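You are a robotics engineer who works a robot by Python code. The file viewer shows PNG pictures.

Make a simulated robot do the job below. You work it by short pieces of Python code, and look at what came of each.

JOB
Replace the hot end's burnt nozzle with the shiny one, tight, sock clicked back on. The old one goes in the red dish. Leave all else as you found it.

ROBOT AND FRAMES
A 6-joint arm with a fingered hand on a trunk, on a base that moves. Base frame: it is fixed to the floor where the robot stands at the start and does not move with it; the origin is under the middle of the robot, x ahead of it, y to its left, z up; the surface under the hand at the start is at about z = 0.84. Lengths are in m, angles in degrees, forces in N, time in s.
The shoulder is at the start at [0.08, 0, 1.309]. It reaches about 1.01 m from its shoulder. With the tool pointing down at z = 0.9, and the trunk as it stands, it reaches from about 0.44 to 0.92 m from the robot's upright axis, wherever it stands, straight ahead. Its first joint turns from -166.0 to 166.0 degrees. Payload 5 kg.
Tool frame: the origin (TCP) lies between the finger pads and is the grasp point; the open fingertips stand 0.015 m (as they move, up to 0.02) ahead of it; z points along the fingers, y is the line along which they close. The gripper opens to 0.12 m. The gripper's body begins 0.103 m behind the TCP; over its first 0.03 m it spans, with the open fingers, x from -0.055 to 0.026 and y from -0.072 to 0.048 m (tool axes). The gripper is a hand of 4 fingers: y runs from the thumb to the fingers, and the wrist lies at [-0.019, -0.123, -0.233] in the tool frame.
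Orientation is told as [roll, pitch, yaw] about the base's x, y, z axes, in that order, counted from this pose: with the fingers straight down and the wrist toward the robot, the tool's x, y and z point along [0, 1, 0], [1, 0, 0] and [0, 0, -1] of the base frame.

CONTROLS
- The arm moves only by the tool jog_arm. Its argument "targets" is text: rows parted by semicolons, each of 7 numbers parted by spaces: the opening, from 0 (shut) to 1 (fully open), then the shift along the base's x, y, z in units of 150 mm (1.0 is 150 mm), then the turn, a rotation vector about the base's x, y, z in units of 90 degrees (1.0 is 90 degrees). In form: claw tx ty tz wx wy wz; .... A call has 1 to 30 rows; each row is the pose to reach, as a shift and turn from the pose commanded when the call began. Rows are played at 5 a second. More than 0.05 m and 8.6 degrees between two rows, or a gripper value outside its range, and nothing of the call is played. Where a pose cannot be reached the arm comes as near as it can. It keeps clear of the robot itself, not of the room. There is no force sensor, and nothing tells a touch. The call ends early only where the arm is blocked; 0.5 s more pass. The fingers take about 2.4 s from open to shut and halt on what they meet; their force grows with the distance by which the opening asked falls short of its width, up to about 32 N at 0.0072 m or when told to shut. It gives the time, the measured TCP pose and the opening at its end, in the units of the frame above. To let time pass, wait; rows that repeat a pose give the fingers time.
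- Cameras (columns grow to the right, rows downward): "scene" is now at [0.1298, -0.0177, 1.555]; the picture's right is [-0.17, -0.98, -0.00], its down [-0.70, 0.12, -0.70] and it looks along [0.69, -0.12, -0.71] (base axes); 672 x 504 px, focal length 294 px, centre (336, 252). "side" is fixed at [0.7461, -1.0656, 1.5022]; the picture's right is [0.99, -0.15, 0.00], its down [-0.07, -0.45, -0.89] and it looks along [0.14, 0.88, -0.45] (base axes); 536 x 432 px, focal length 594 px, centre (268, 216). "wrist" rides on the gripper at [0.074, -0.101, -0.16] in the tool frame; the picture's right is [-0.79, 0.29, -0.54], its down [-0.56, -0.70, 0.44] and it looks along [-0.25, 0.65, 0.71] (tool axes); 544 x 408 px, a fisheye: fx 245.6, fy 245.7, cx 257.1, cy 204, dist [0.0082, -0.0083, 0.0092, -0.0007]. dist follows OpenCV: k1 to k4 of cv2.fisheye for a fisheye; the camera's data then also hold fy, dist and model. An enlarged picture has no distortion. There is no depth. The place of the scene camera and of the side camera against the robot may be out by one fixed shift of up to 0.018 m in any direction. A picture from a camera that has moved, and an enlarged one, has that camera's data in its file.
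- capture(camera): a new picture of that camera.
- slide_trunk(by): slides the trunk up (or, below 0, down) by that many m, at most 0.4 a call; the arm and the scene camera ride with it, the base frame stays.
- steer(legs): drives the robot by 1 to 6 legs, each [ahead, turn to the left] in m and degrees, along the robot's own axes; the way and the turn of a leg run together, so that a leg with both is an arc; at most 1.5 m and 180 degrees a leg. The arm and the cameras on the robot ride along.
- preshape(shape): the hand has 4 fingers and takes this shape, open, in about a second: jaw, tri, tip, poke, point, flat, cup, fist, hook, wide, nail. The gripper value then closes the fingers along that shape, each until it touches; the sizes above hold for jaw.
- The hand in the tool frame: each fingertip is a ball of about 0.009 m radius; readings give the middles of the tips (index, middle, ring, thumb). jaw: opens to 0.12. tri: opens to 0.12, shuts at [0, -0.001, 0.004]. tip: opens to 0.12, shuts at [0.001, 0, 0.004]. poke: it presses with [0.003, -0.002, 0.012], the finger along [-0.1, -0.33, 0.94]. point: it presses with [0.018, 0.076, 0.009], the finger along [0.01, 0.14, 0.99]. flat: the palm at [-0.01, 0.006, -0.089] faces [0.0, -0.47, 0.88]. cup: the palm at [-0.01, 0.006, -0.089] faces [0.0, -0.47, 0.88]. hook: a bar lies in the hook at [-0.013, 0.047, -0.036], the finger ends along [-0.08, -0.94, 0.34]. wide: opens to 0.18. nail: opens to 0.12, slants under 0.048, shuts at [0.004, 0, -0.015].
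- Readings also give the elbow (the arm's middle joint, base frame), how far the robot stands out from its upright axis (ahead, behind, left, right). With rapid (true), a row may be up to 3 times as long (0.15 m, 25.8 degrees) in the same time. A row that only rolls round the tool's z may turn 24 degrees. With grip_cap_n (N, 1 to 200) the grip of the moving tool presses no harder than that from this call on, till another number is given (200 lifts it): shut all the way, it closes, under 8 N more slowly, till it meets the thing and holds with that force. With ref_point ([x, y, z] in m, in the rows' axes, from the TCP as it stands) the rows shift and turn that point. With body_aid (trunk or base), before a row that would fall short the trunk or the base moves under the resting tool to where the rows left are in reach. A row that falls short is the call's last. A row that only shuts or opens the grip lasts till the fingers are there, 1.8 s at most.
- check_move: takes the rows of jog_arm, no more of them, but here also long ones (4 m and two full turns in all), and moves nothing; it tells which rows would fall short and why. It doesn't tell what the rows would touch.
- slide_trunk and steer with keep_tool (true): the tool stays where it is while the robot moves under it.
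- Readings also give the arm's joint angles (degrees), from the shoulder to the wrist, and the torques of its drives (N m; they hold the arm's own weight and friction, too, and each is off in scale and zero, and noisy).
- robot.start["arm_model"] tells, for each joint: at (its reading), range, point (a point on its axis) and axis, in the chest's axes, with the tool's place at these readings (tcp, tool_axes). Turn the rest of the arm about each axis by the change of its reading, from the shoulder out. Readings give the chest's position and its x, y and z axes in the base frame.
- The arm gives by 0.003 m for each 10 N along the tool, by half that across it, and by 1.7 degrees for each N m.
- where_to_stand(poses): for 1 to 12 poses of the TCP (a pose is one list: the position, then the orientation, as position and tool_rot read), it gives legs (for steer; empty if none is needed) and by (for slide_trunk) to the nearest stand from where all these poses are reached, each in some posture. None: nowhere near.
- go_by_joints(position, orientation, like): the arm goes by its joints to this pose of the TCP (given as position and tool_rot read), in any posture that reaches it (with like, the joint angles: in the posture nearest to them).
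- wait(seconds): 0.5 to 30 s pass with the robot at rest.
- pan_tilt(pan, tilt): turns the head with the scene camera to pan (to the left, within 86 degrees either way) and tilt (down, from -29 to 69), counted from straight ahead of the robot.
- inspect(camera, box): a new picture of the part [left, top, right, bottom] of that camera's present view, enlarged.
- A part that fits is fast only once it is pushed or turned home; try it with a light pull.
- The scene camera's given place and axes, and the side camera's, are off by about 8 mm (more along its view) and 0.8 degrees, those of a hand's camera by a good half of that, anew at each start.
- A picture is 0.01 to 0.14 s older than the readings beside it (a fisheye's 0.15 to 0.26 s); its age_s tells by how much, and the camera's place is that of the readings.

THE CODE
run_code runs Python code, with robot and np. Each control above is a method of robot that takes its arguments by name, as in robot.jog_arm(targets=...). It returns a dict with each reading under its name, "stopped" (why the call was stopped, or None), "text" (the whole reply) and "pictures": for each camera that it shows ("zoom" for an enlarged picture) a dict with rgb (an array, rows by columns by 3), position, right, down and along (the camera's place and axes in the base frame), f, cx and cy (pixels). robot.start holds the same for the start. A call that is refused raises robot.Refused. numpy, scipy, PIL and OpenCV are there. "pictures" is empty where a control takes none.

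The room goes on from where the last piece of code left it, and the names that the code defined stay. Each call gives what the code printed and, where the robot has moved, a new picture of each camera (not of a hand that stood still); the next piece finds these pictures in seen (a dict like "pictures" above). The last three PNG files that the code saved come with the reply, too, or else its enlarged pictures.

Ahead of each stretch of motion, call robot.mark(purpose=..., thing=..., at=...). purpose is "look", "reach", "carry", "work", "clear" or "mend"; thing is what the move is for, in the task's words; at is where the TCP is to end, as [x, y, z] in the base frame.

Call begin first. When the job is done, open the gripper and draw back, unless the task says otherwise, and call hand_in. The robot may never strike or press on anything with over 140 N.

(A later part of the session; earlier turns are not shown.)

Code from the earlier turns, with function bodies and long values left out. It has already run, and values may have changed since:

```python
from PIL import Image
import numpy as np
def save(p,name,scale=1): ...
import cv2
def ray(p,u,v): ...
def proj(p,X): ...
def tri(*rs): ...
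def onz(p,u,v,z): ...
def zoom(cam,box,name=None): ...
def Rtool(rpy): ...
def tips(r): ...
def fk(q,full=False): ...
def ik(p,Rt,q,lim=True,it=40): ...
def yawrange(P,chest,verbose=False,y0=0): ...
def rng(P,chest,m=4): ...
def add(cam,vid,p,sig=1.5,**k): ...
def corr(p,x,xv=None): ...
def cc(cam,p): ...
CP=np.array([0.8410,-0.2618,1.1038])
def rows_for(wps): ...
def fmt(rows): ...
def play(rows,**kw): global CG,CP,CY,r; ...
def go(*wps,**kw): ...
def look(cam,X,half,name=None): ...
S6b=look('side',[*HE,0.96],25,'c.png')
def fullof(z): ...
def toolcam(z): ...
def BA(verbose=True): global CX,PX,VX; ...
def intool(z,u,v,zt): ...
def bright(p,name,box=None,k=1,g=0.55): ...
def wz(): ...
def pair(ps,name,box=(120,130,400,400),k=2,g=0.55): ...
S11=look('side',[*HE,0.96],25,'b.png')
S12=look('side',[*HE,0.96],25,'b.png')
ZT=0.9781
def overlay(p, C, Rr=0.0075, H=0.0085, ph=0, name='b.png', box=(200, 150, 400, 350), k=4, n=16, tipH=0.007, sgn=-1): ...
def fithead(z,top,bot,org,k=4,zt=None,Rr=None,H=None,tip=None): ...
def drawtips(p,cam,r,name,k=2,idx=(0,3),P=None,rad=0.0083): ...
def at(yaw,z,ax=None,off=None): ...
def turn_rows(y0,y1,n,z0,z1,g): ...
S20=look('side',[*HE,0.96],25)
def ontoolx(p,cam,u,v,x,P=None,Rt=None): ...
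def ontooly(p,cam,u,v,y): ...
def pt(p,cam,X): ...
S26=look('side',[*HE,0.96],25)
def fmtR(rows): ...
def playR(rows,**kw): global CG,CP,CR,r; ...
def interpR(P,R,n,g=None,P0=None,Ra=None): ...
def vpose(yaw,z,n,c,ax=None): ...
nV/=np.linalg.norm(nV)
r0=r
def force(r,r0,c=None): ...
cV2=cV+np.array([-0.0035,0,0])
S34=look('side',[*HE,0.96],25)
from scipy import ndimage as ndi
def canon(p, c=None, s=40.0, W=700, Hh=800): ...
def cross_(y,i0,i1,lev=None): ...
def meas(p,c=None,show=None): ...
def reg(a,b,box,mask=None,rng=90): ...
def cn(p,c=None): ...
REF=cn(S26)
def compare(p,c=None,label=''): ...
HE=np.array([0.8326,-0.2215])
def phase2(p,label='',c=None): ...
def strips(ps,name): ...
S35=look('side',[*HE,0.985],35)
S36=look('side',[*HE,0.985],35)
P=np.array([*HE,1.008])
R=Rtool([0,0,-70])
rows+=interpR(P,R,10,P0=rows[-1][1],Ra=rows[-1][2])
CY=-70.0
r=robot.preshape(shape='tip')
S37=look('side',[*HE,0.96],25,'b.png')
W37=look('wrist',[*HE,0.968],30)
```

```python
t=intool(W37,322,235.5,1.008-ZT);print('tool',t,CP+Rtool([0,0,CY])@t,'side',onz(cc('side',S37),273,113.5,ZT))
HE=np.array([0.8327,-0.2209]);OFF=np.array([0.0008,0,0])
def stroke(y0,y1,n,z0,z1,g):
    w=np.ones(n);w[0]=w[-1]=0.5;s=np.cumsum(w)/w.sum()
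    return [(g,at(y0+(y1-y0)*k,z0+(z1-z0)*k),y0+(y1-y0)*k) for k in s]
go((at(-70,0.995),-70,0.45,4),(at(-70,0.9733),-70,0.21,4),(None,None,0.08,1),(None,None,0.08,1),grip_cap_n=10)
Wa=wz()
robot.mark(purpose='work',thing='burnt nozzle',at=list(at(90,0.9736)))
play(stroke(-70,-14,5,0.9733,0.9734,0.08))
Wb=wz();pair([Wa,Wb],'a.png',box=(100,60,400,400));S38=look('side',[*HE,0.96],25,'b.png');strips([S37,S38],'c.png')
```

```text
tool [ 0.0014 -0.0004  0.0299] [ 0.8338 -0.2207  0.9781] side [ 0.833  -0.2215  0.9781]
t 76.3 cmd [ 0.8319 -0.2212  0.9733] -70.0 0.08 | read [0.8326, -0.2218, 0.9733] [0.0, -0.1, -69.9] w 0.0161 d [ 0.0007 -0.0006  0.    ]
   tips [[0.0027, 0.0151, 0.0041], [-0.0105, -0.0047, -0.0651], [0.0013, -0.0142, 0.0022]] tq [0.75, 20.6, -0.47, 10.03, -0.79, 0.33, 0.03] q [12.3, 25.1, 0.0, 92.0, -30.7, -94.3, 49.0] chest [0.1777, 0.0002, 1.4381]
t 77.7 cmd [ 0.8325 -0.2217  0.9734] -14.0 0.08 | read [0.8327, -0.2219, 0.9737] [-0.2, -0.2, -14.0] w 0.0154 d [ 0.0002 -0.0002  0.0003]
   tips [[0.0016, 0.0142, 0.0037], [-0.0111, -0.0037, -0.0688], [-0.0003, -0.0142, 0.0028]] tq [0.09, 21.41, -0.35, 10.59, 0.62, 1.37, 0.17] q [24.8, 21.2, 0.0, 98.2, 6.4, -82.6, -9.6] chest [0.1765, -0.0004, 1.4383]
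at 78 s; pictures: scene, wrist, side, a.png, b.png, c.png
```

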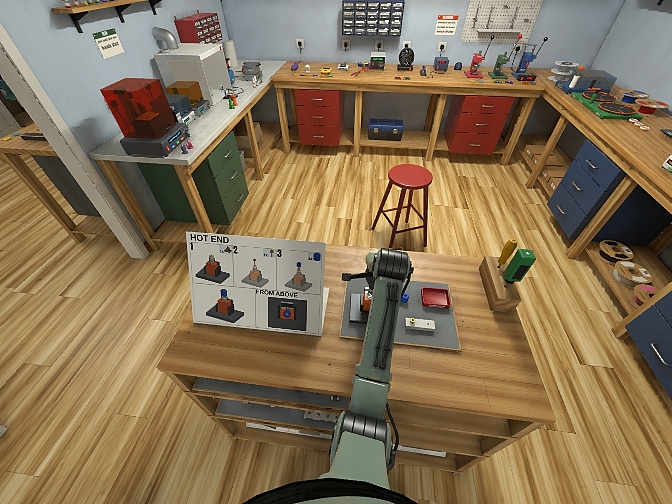

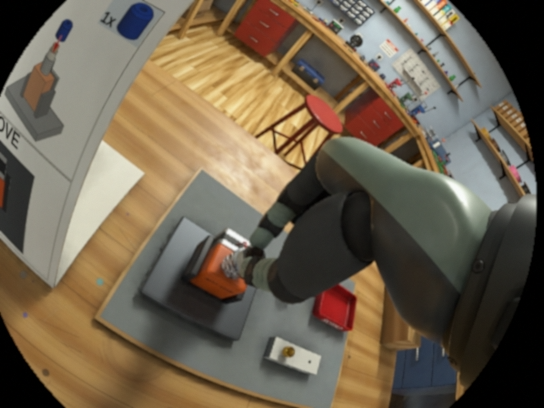

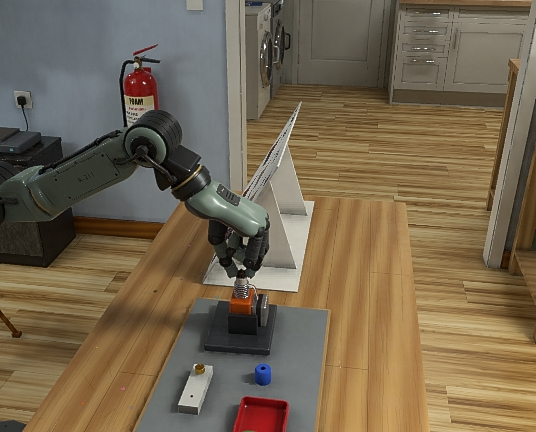

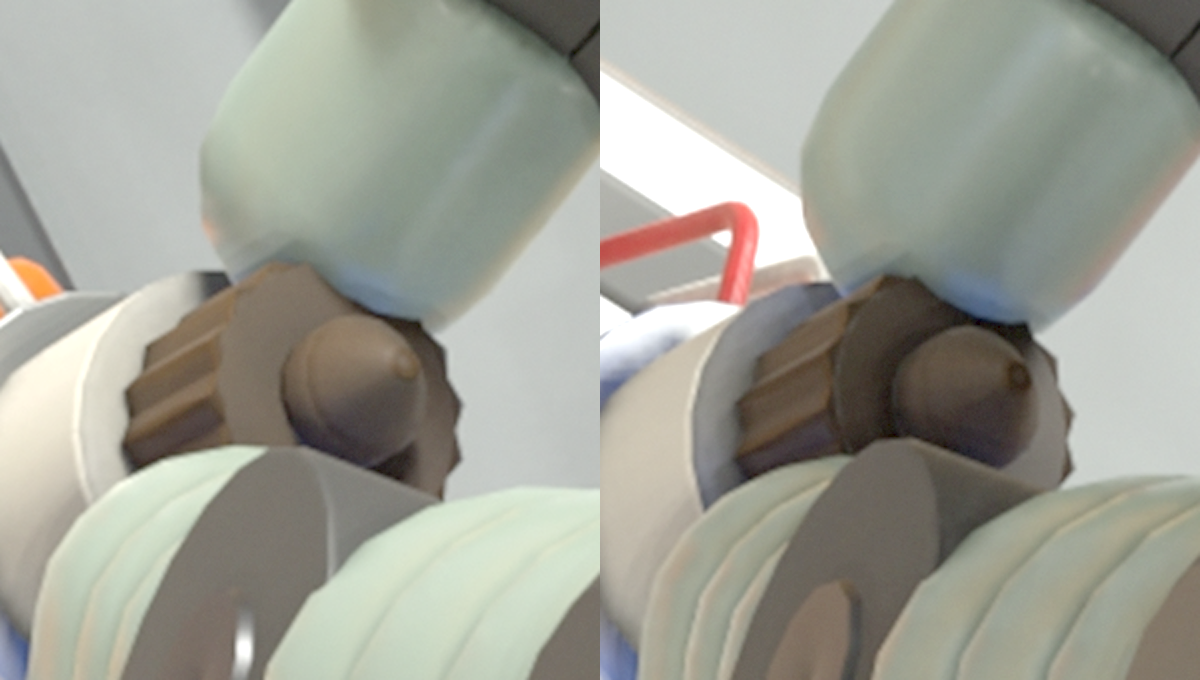

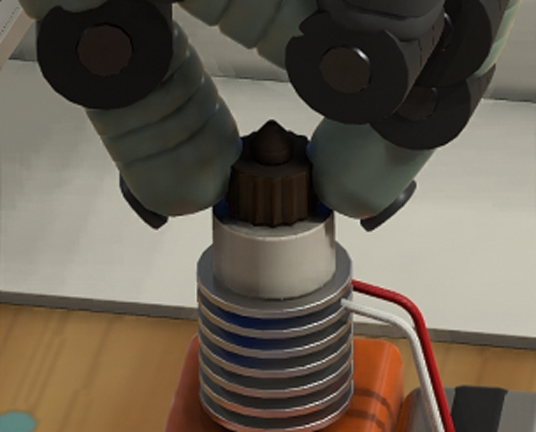

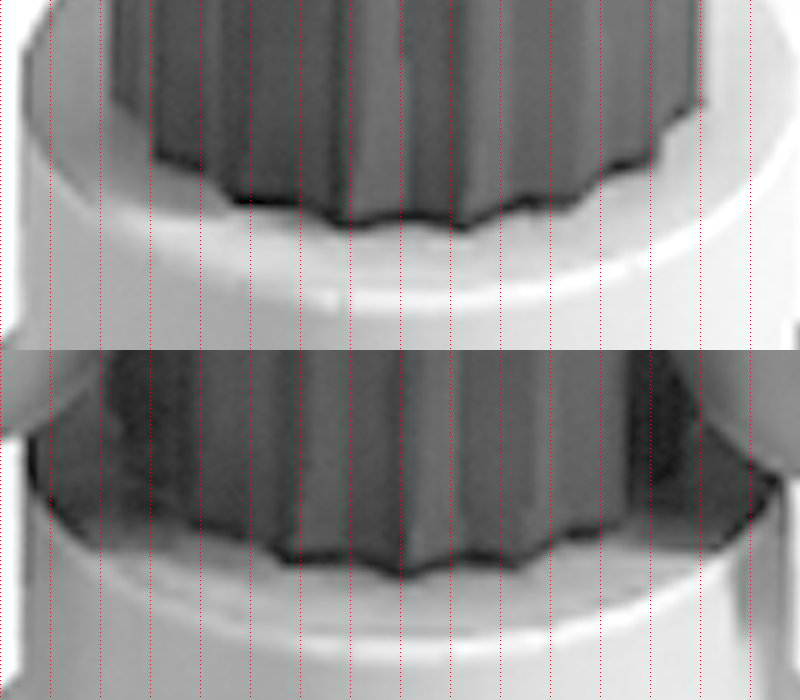

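```python
play(stroke(-14,90,7,0.9734,0.9745,0.08))
Wc=wz();pair([Wb,Wc],'a.png',box=(100,60,400,400));S39=look('side',[*HE,0.96],25,'b.png');N39=look('scene',[*HE,0.968],16,'c.png')
```

```text
t 79.4 cmd [ 0.8335 -0.2209  0.9745] 90.0 0.08 | read [0.8334, -0.2225, 0.9748] [-0.2, -0.2, 90.3] w 0.0163 d [-0.0001 -0.0016  0.0003]
   tips [[0.0025, 0.0134, 0.0039], [-0.0111, -0.0037, -0.0688], [0.0022, -0.015, 0.0022]] tq [-0.1, 29.11, -1.06, 8.68, 2.06, -0.88, 0.2] q [30.0, 52.7, 0.0, 41.3, 34.0, -110.9, -112.8] chest [0.1778, -0.0001, 1.4389]
at 79 s; pictures: scene, wrist, side, a.png, b.png, c.png
```

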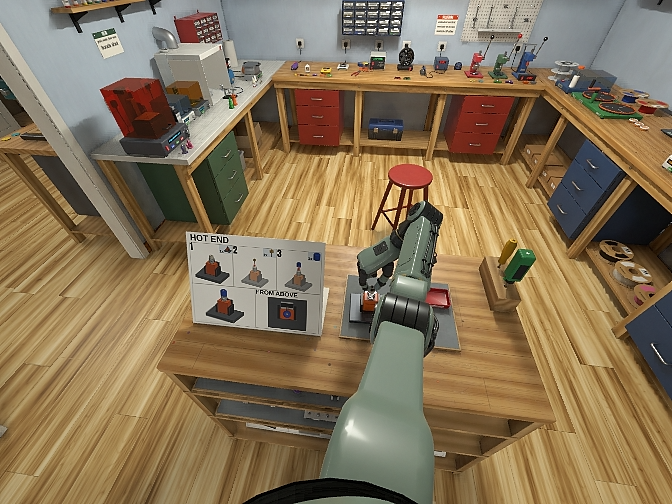

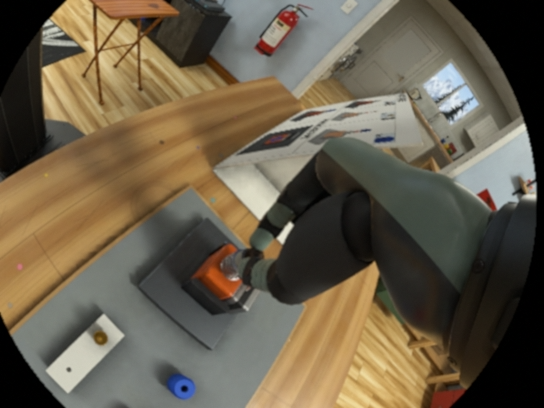

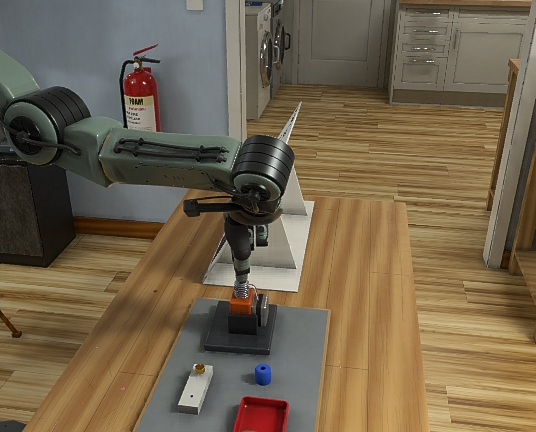

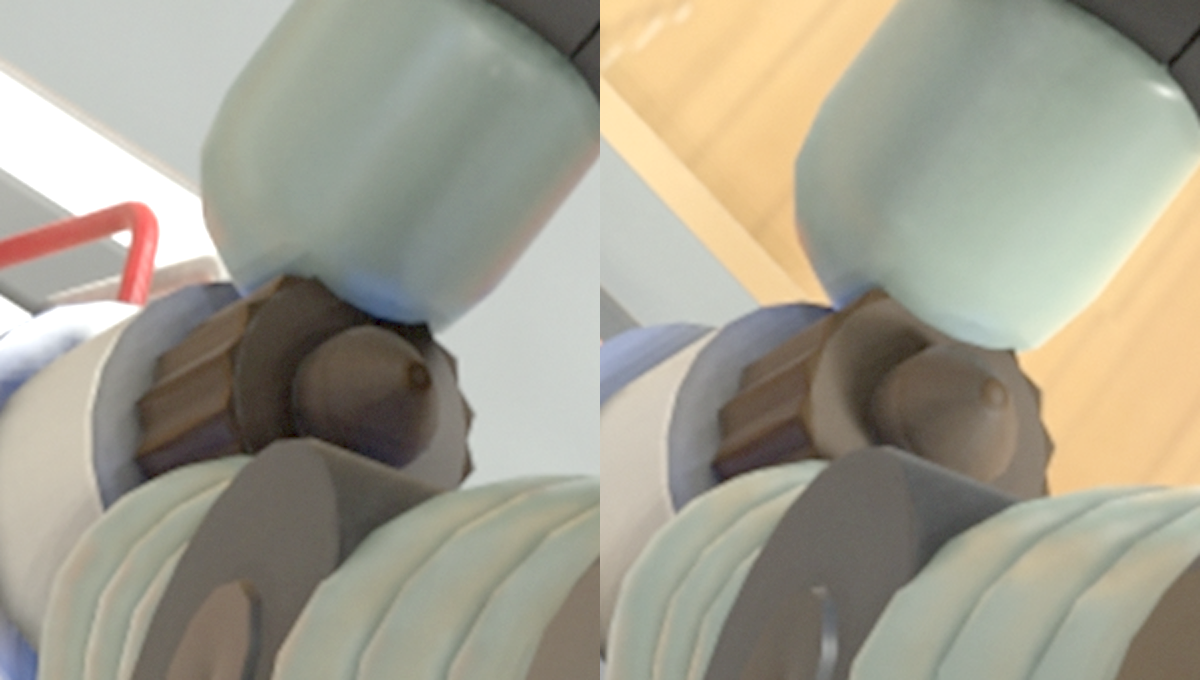

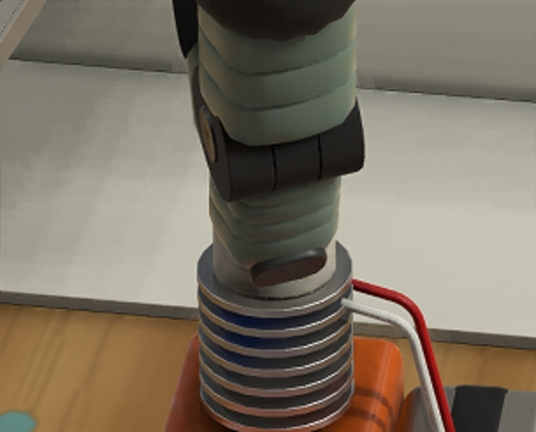

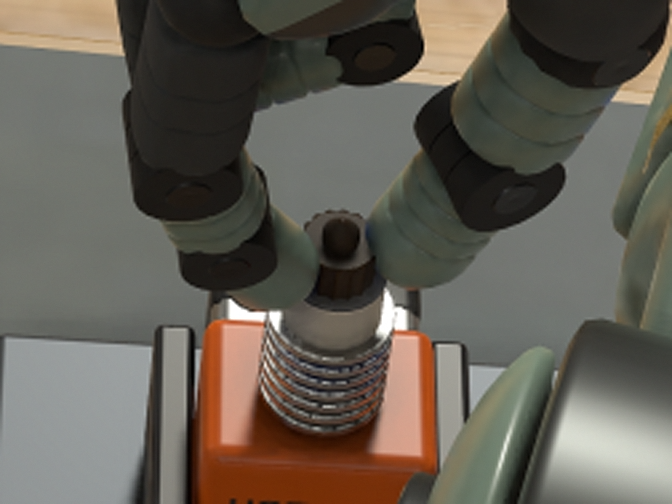

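```python
def back(y0,y1,z0,z1,n=8):
    rows=[(0.27,CP.copy(),y0)]
    s=stroke(y0,y1,n,z0,z1,0.27)
    rows+=[(g if i<n-1 else 0.22,p,y) for i,(g,p,y) in enumerate(s)]
    return rows
play(back(90,-70,0.9745,0.9736))
Wa=wz();bright(Wa,'a.png',None,2);S40=look('side',[*HE,0.96],25,'b.png');strips([S37,S40],'c.png')
```

```text
t 83.2 cmd [ 0.8319 -0.2212  0.9736] -70.0 0.22 | read [0.8324, -0.2209, 0.9737] [0.2, 0.1, -70.0] w 0.0275 d [0.0005 0.0003 0.0001]
   tips [[0.0003, 0.0217, 0.0052], [-0.0123, -0.0048, -0.0554], [-0.0005, -0.022, 0.0035]] tq [0.61, 22.05, -0.03, 10.31, -0.94, 0.96, 0.08] q [12.4, 25.0, 0.0, 92.2, -30.4, -94.5, 49.1] chest [0.177, -0.0002, 1.4385]
at 83 s; pictures: scene, wrist, side, a.png, b.png, c.png
```

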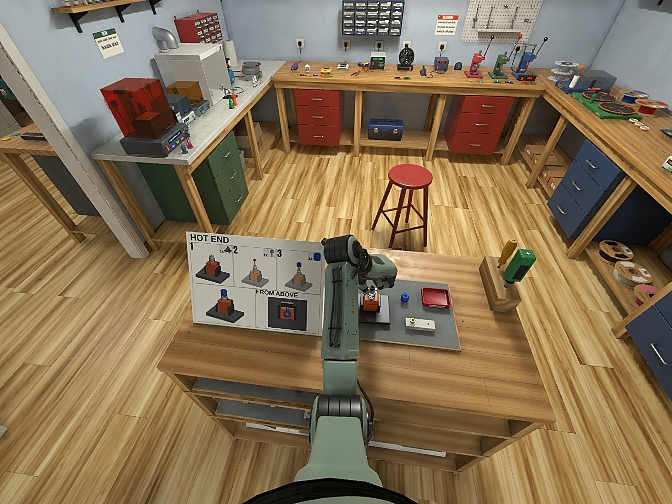

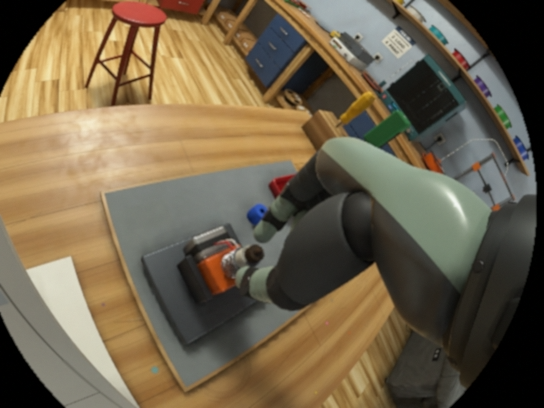

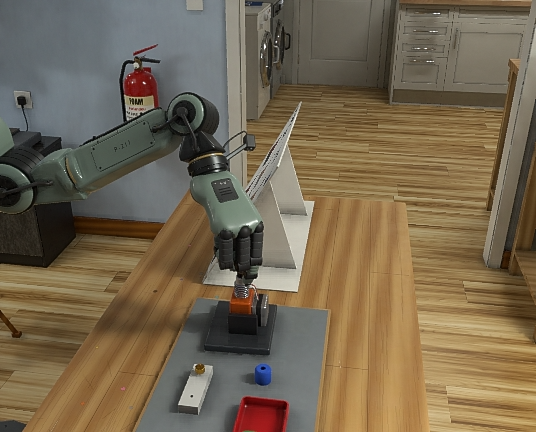

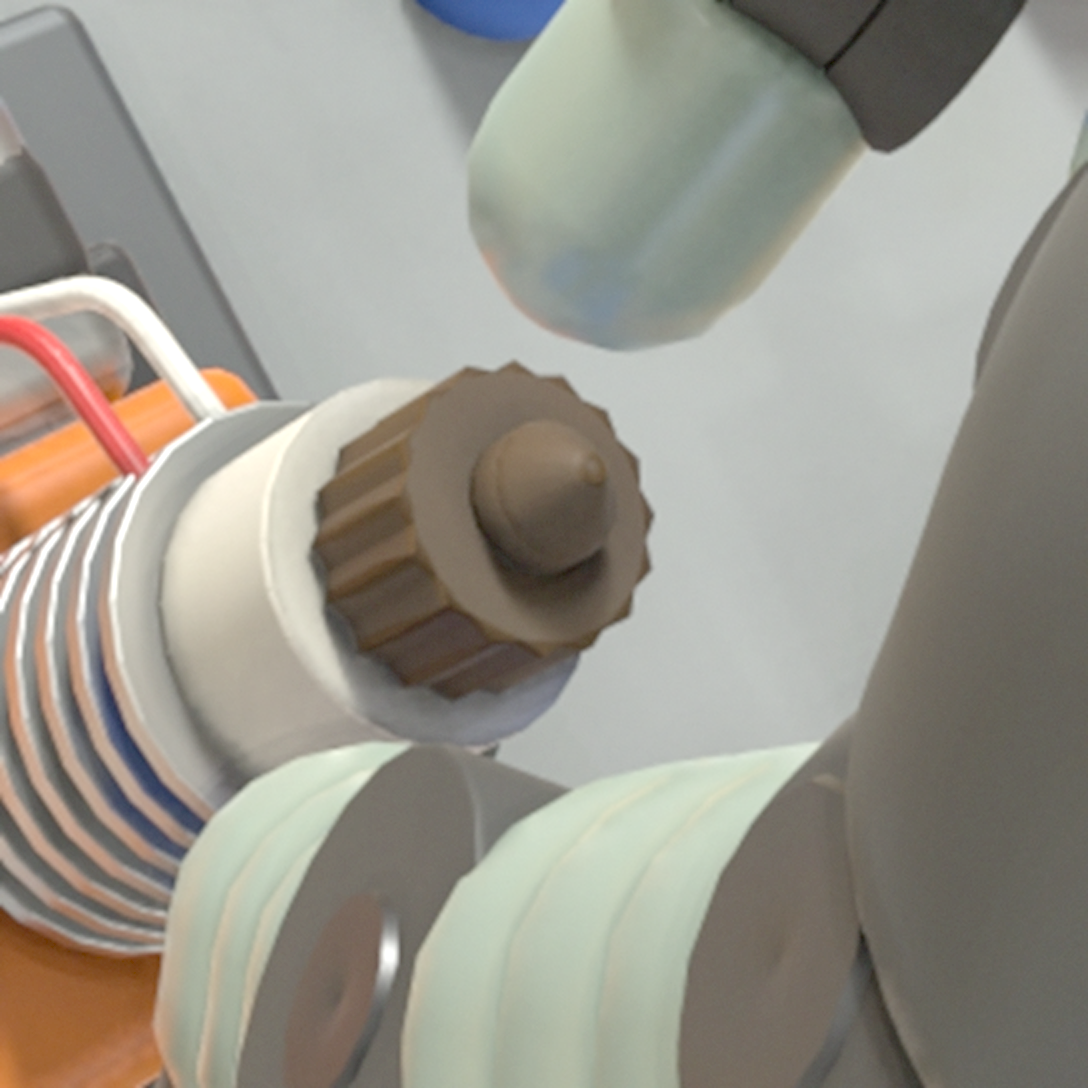

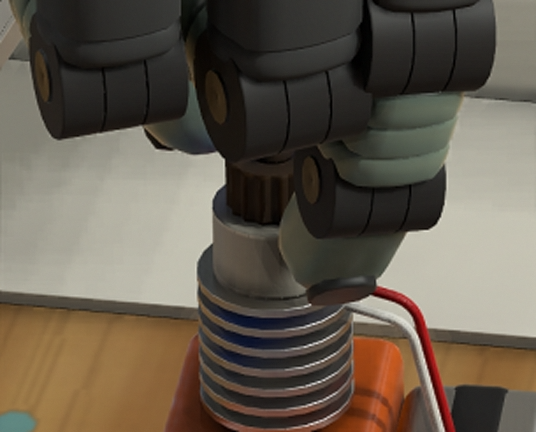

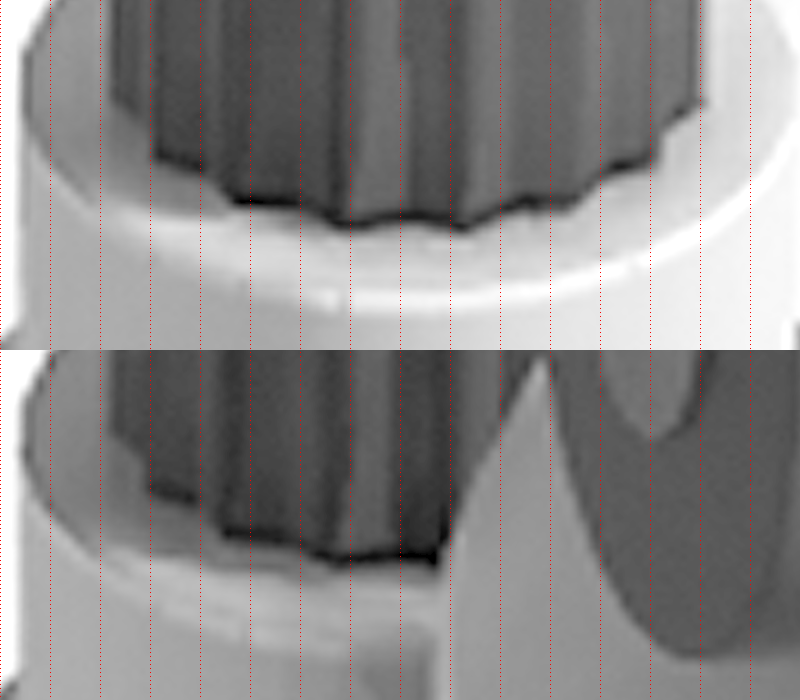

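```python
def unscrew(z0,lift=0.0015):
    rows=[(0.08,CP.copy(),CY),(0.08,CP.copy(),CY)]+stroke(-70,90,10,z0,z0+0.0004,0.08)
    rows.append((0.08,at(90,z0+0.0004+lift),90))
    play(rows,grip_cap_n=10)
unscrew(0.9736)
Wd=wz();pair([Wc,Wd],'a.png',box=(60,60,400,440));N41=look('scene',[*HE,0.968],16);Image.fromarray(np.hstack([bright(n,None,(230,160,450,400),3) for n in (N39,N41)])).save('b.png')
```

```text
t 87.3 cmd [ 0.8335 -0.2209  0.9755] 90 0.08 | read [0.8323, -0.2204, 0.9748] [0.1, -0.1, 90.1] w 0.0136 d [-0.0012  0.0005 -0.0007]
   tips [[0.0026, 0.0143, 0.0041], [-0.0115, -0.0043, -0.0641], [0.0001, -0.0156, 0.0027]] tq [-0.61, 28.83, -1.17, 8.74, 1.65, -1.26, 0.3] q [29.9, 52.8, 0.0, 41.1, 33.9, -110.9, -112.5] chest [0.1768, -0.0006, 1.4385]
at 87 s; pictures: scene, wrist, side, a.png, b.png
```

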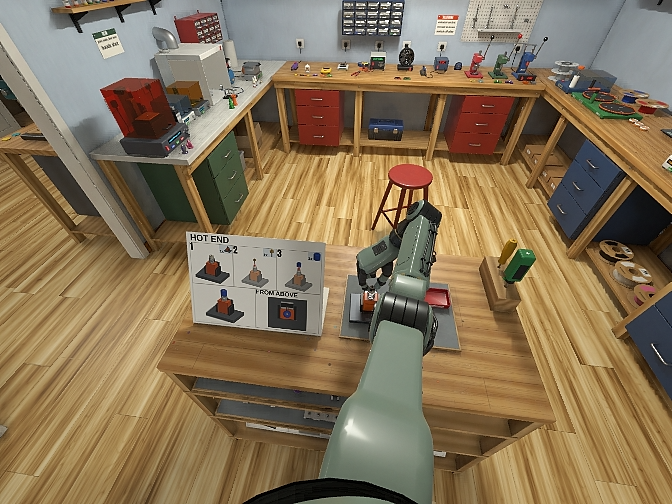

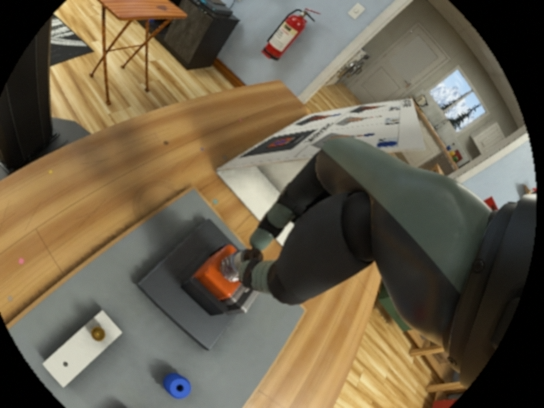

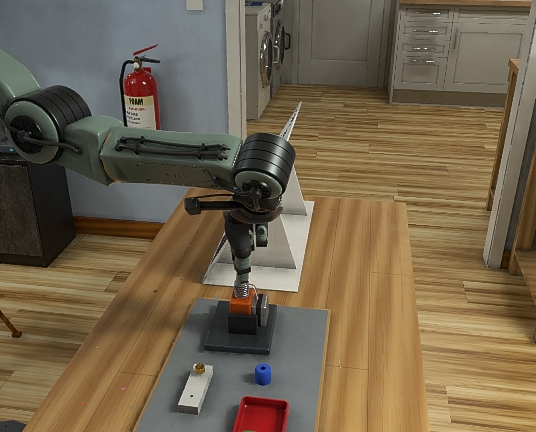

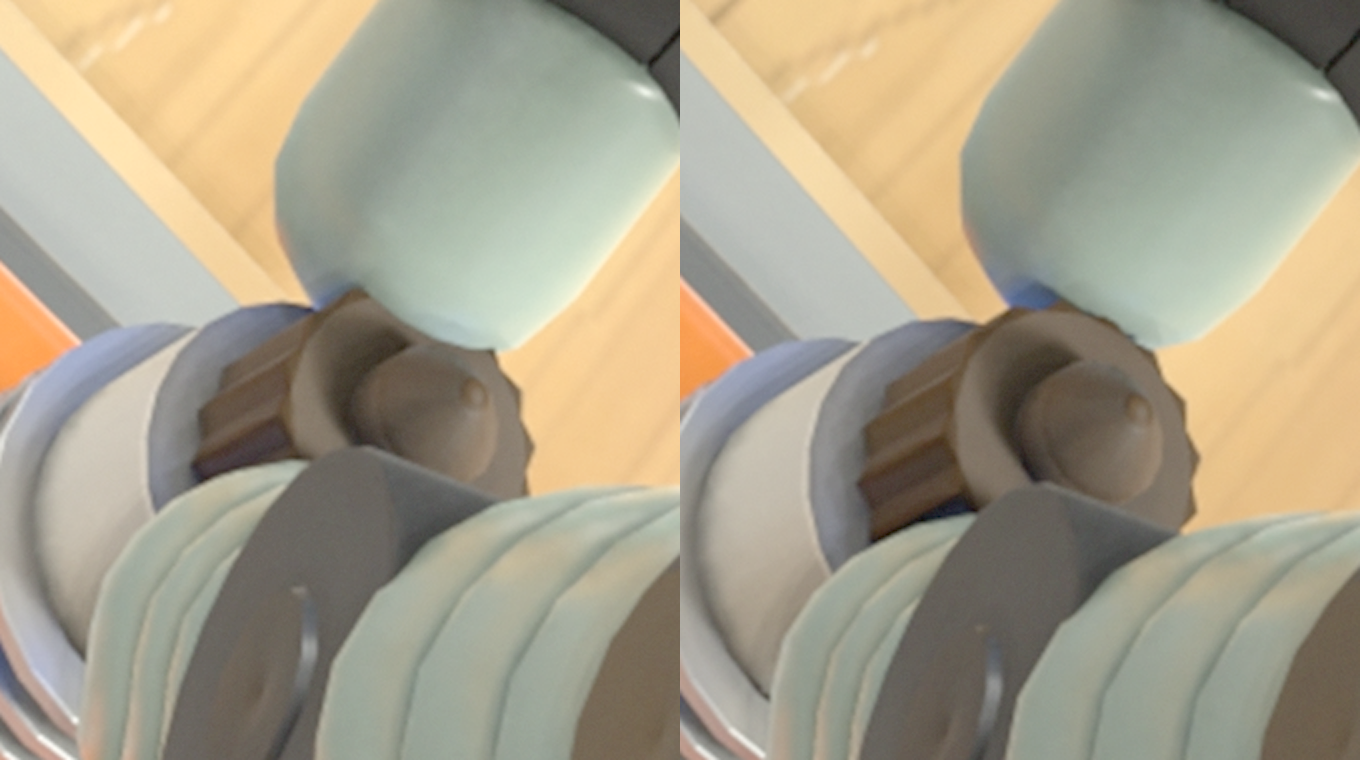

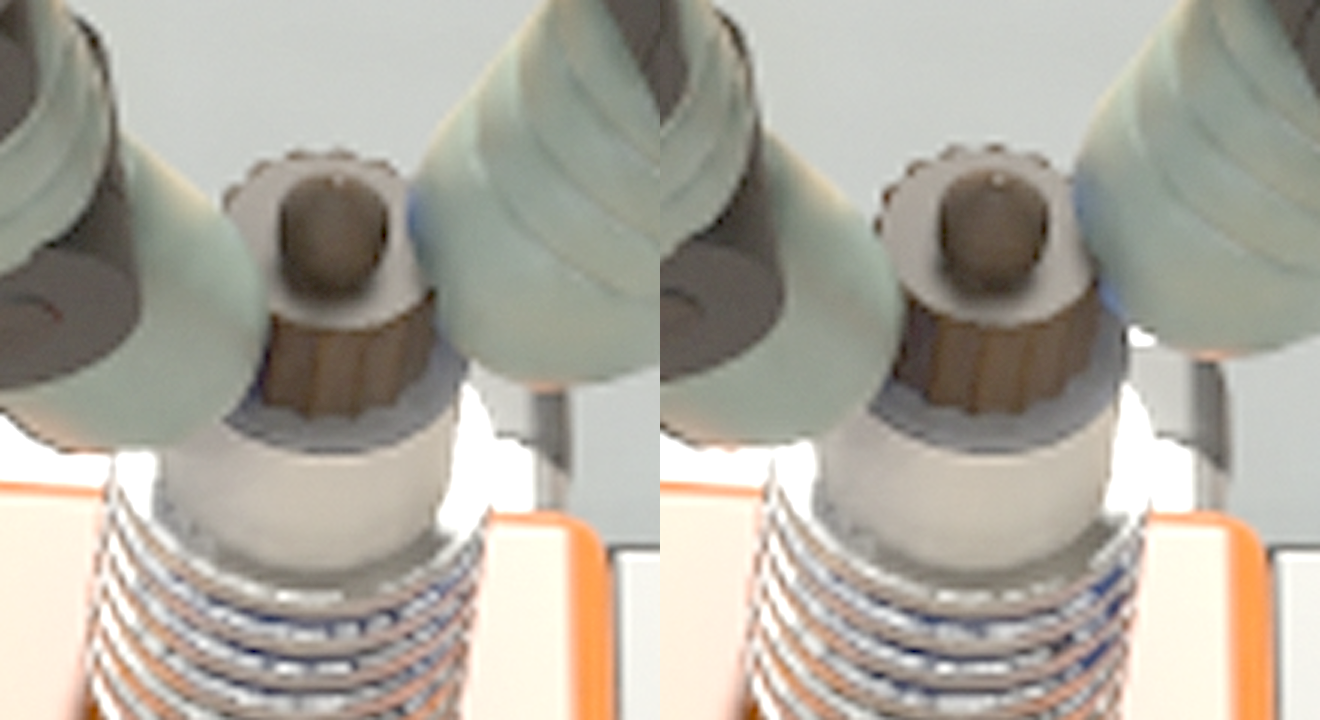

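```python
play(back(90,-70,0.9752,0.9737))
Wa=wz();S42=look('side',[*HE,0.96],25);strips([S37,S40,S42],'c.png')
unscrew(0.9737,0.001)
We=wz();pair([Wa,We],'a.png',box=(60,60,400,440));N43=look('scene',[*HE,0.968],16);Image.fromarray(np.hstack([bright(n,None,(230,160,450,400),3) for n in (N41,N43)])).save('b.png')
```

```text
t 91.1 cmd [ 0.8319 -0.2212  0.9737] -70.0 0.22 | read [0.833, -0.2214, 0.9738] [0.3, -0.1, -70.1] w 0.0266 d [ 0.0011 -0.0002  0.0001]
   tips [[0.0005, 0.0215, 0.0042], [-0.0118, -0.0055, -0.0572], [-0.0002, -0.0226, 0.0032]] tq [0.17, 22.08, -0.7, 9.6, -0.93, 0.91, 0.08] q [12.4, 25.0, 0.0, 92.3, -30.5, -94.4, 49.1] chest [0.177, -0.0002, 1.4385]
t 94.7 cmd [ 0.8335 -0.2209  0.9751] 90 0.08 | read [0.8345, -0.2194, 0.9737] [-0.1, 0.2, 90.5] w 0.0143 d [ 0.001   0.0015 -0.0014]
   tips [[0.0019, 0.0129, 0.0044], [-0.0112, -0.0024, -0.0691], [-0.0003, -0.0162, 0.003]] tq [0.2, 26.96, -1.01, 8.26, 1.01, -1.27, 0.28] q [29.8, 52.7, 0.0, 41.5, 33.7, -110.9, -112.6] chest [0.1774, -0.0003, 1.4384]
at 95 s; pictures: scene, wrist, side, c.png, a.png, b.png
```

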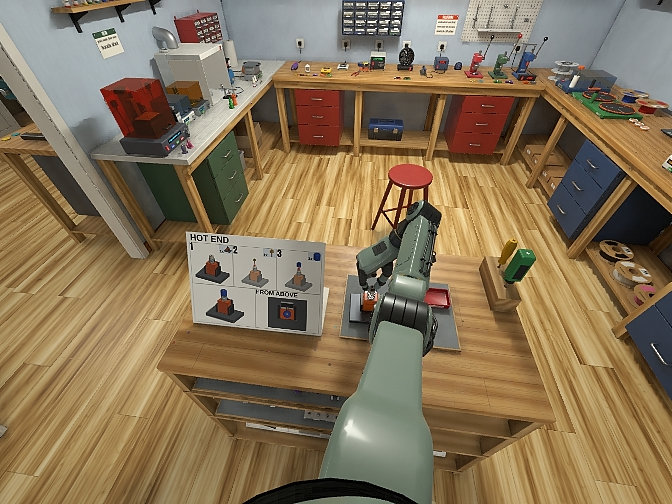

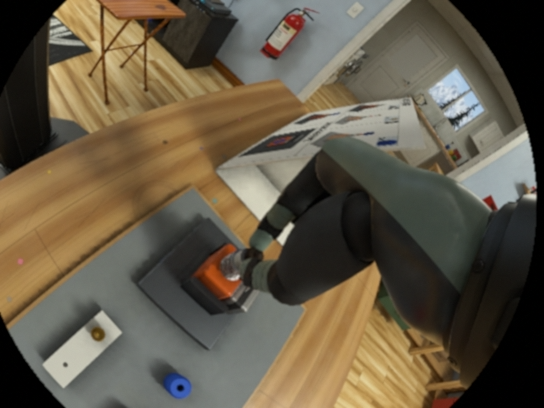

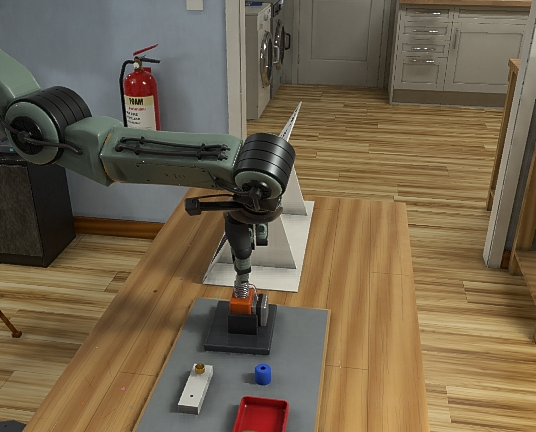

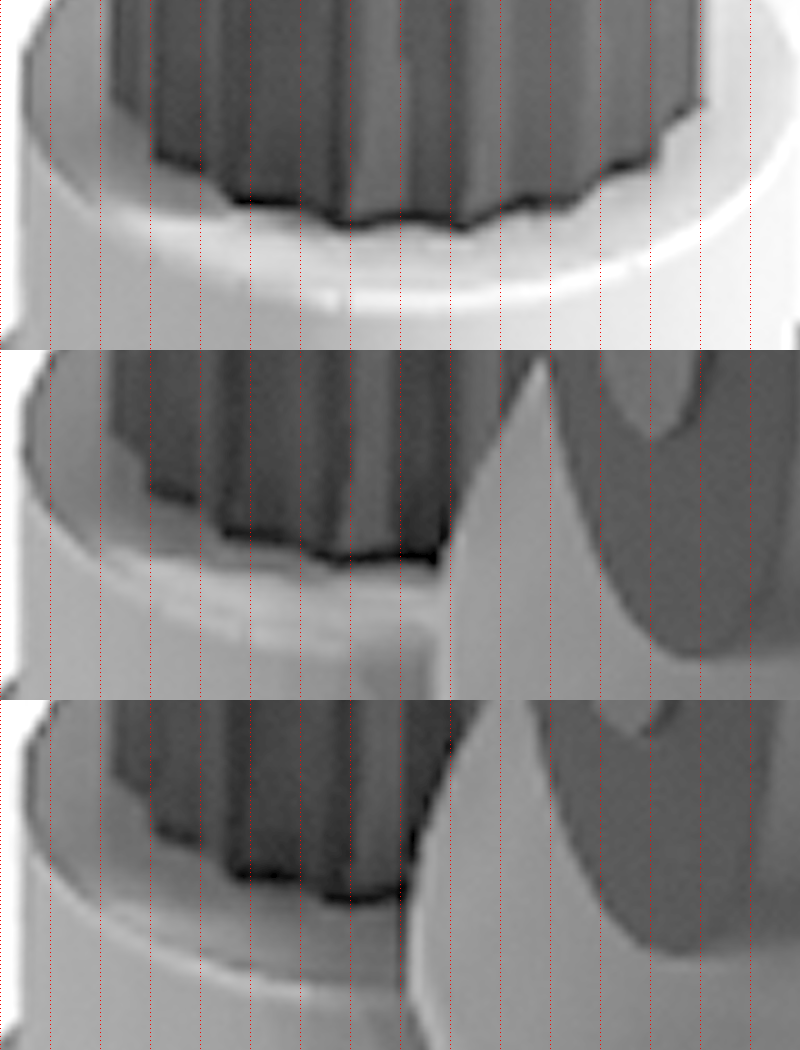

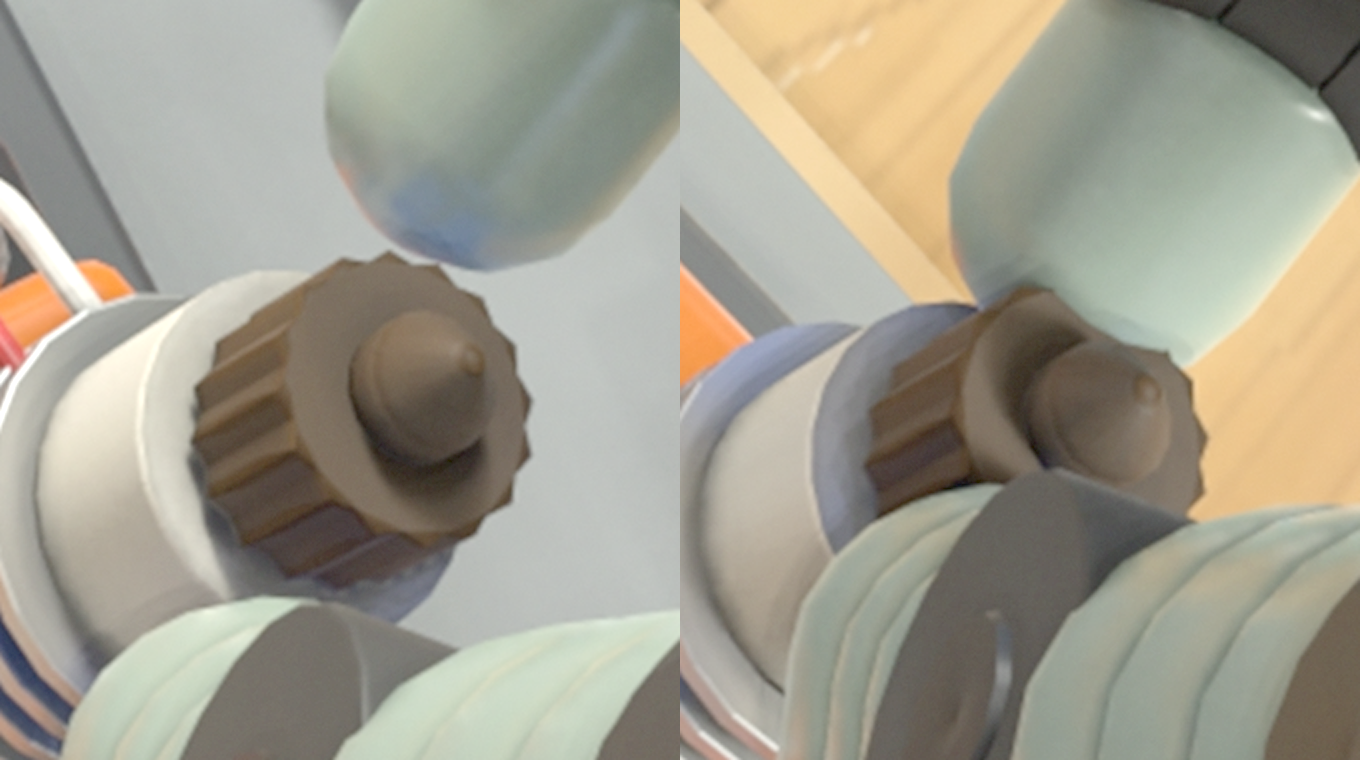

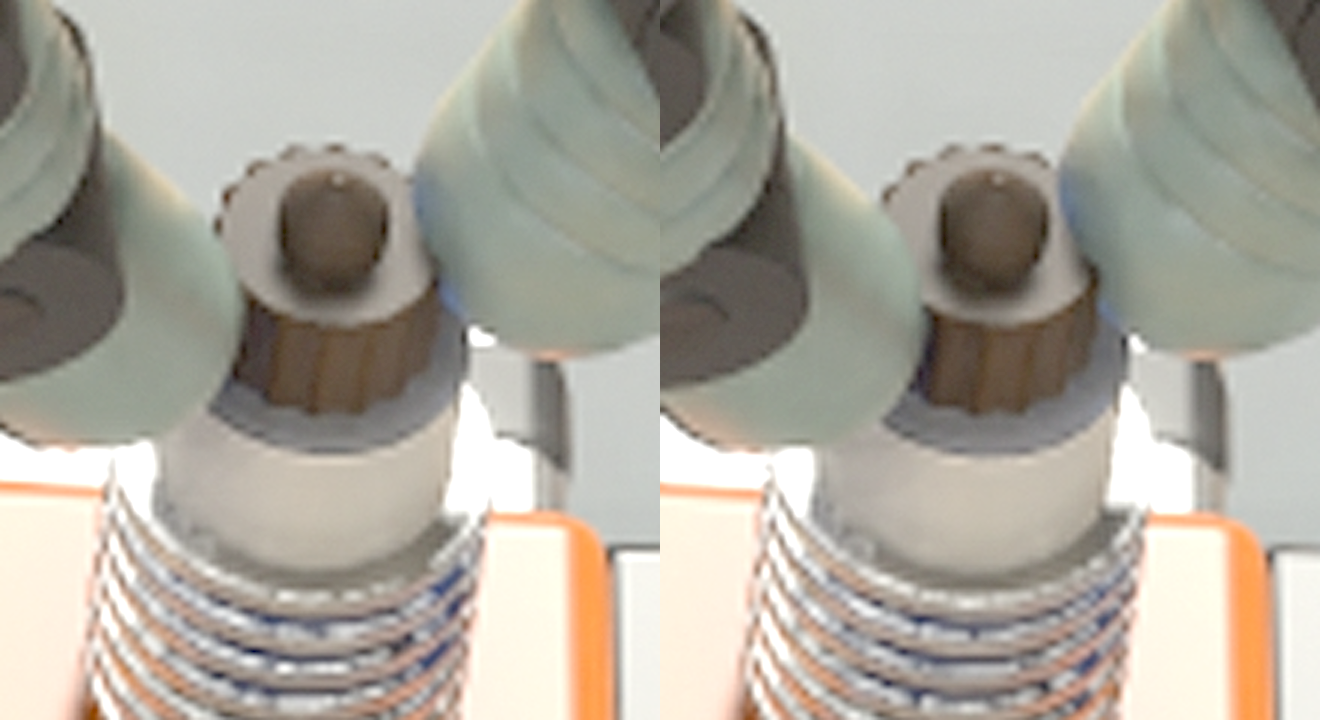

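```python
go((at(90,0.979),None,None,2))
Wf=wz();pair([We,Wf],'a.png',box=(60,60,400,440));N44=look('scene',[*HE,0.968],16);Image.fromarray(np.hstack([bright(n,None,(230,130,450,400),3) for n in (N43,N44)])).save('b.png')
```

```text
t 95.3 cmd [ 0.8335 -0.2209  0.979 ] 90.0 0.08 | read [0.8348, -0.2209, 0.976] [0.1, 0.2, 90.2] w 0.0142 d [ 0.0013  0.     -0.003 ]
   tips [[0.0028, 0.0125, 0.0033], [-0.0112, -0.0024, -0.0691], [-0.0003, -0.0162, 0.003]] tq [0.99, 31.28, -0.12, 10.66, 1.89, -1.62, 0.34] q [29.8, 52.7, 0.0, 41.6, 33.7, -111.1, -112.3] chest [0.1774, -0.0, 1.4375]
at 95 s; pictures: scene, wrist, side, a.png, b.png
```

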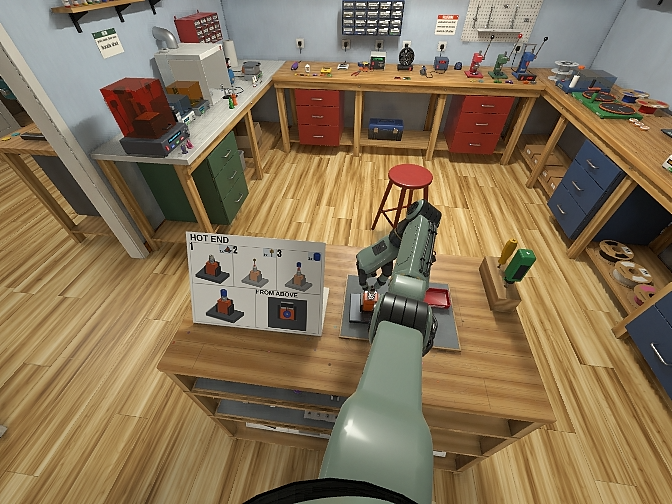

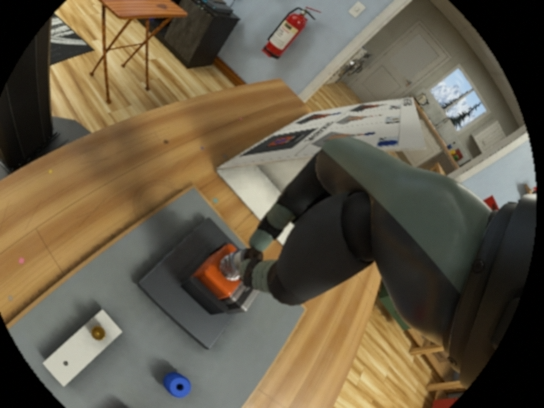

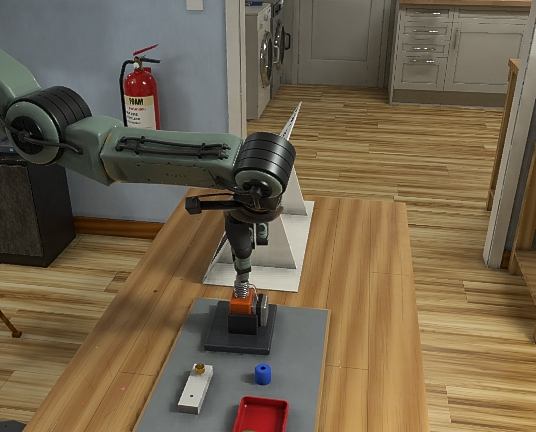

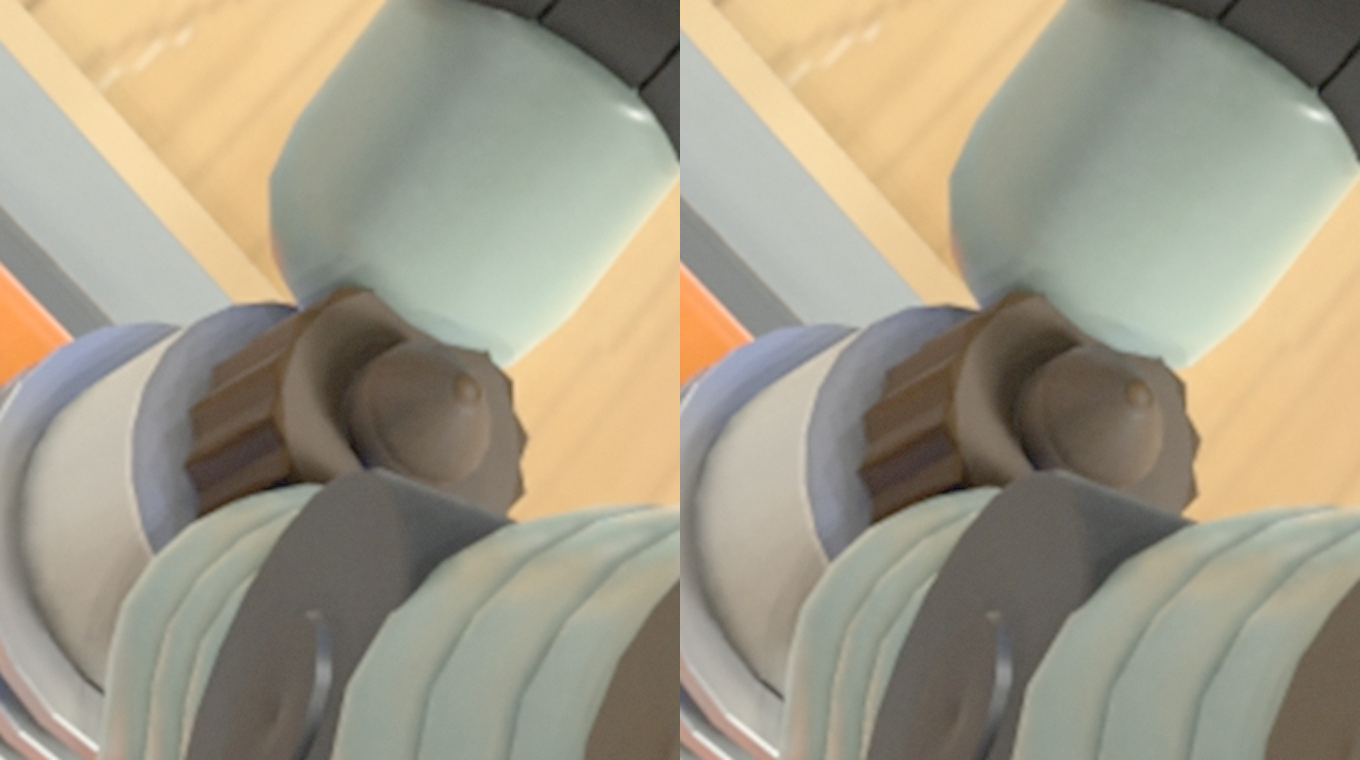

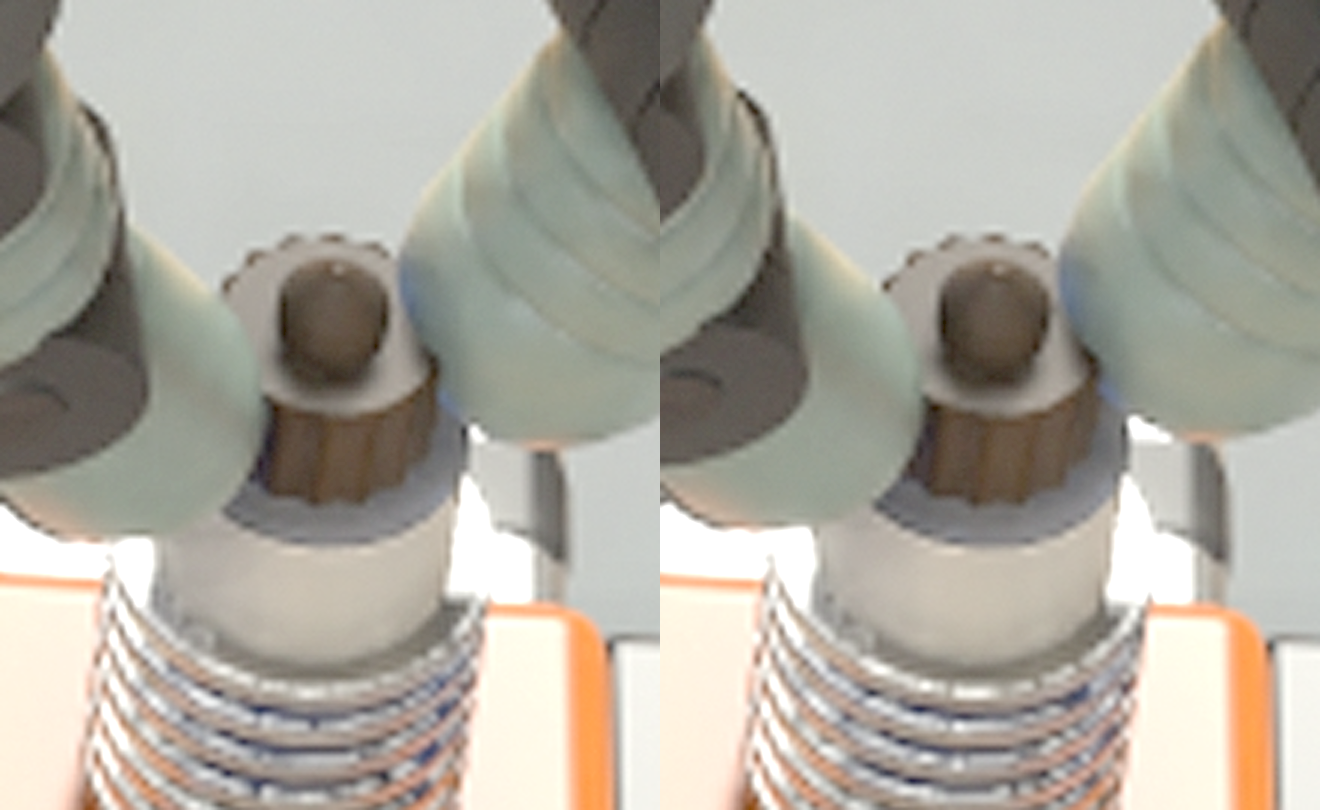

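```python
play(stroke(90,102,2,0.979,0.979,0.08))
Wg=wz();pair([Wf,Wg],'a.png',box=(60,60,400,440));N45=look('scene',[*HE,0.968],16);Image.fromarray(np.hstack([bright(n,None,(230,130,450,400),3) for n in (N44,N45)])).save('b.png')
```

```text
t 96.1 cmd [ 0.8335 -0.2207  0.979 ] 102.0 0.08 | read [0.8345, -0.2208, 0.9776] [0.0, -0.1, 102.2] w 0.0143 d [ 0.001  -0.0001 -0.0014]
   tips [[0.0028, 0.0125, 0.0033], [-0.0112, -0.0024, -0.0691], [0.001, -0.0159, 0.0032]] tq [1.28, 31.67, -0.55, 10.82, 1.26, -1.21, 0.27] q [28.4, 59.7, 0.0, 27.4, 29.3, -110.6, -125.9] chest [0.1772, 0.0003, 1.4376]
at 96 s; pictures: scene, wrist, side, a.png, b.png
```

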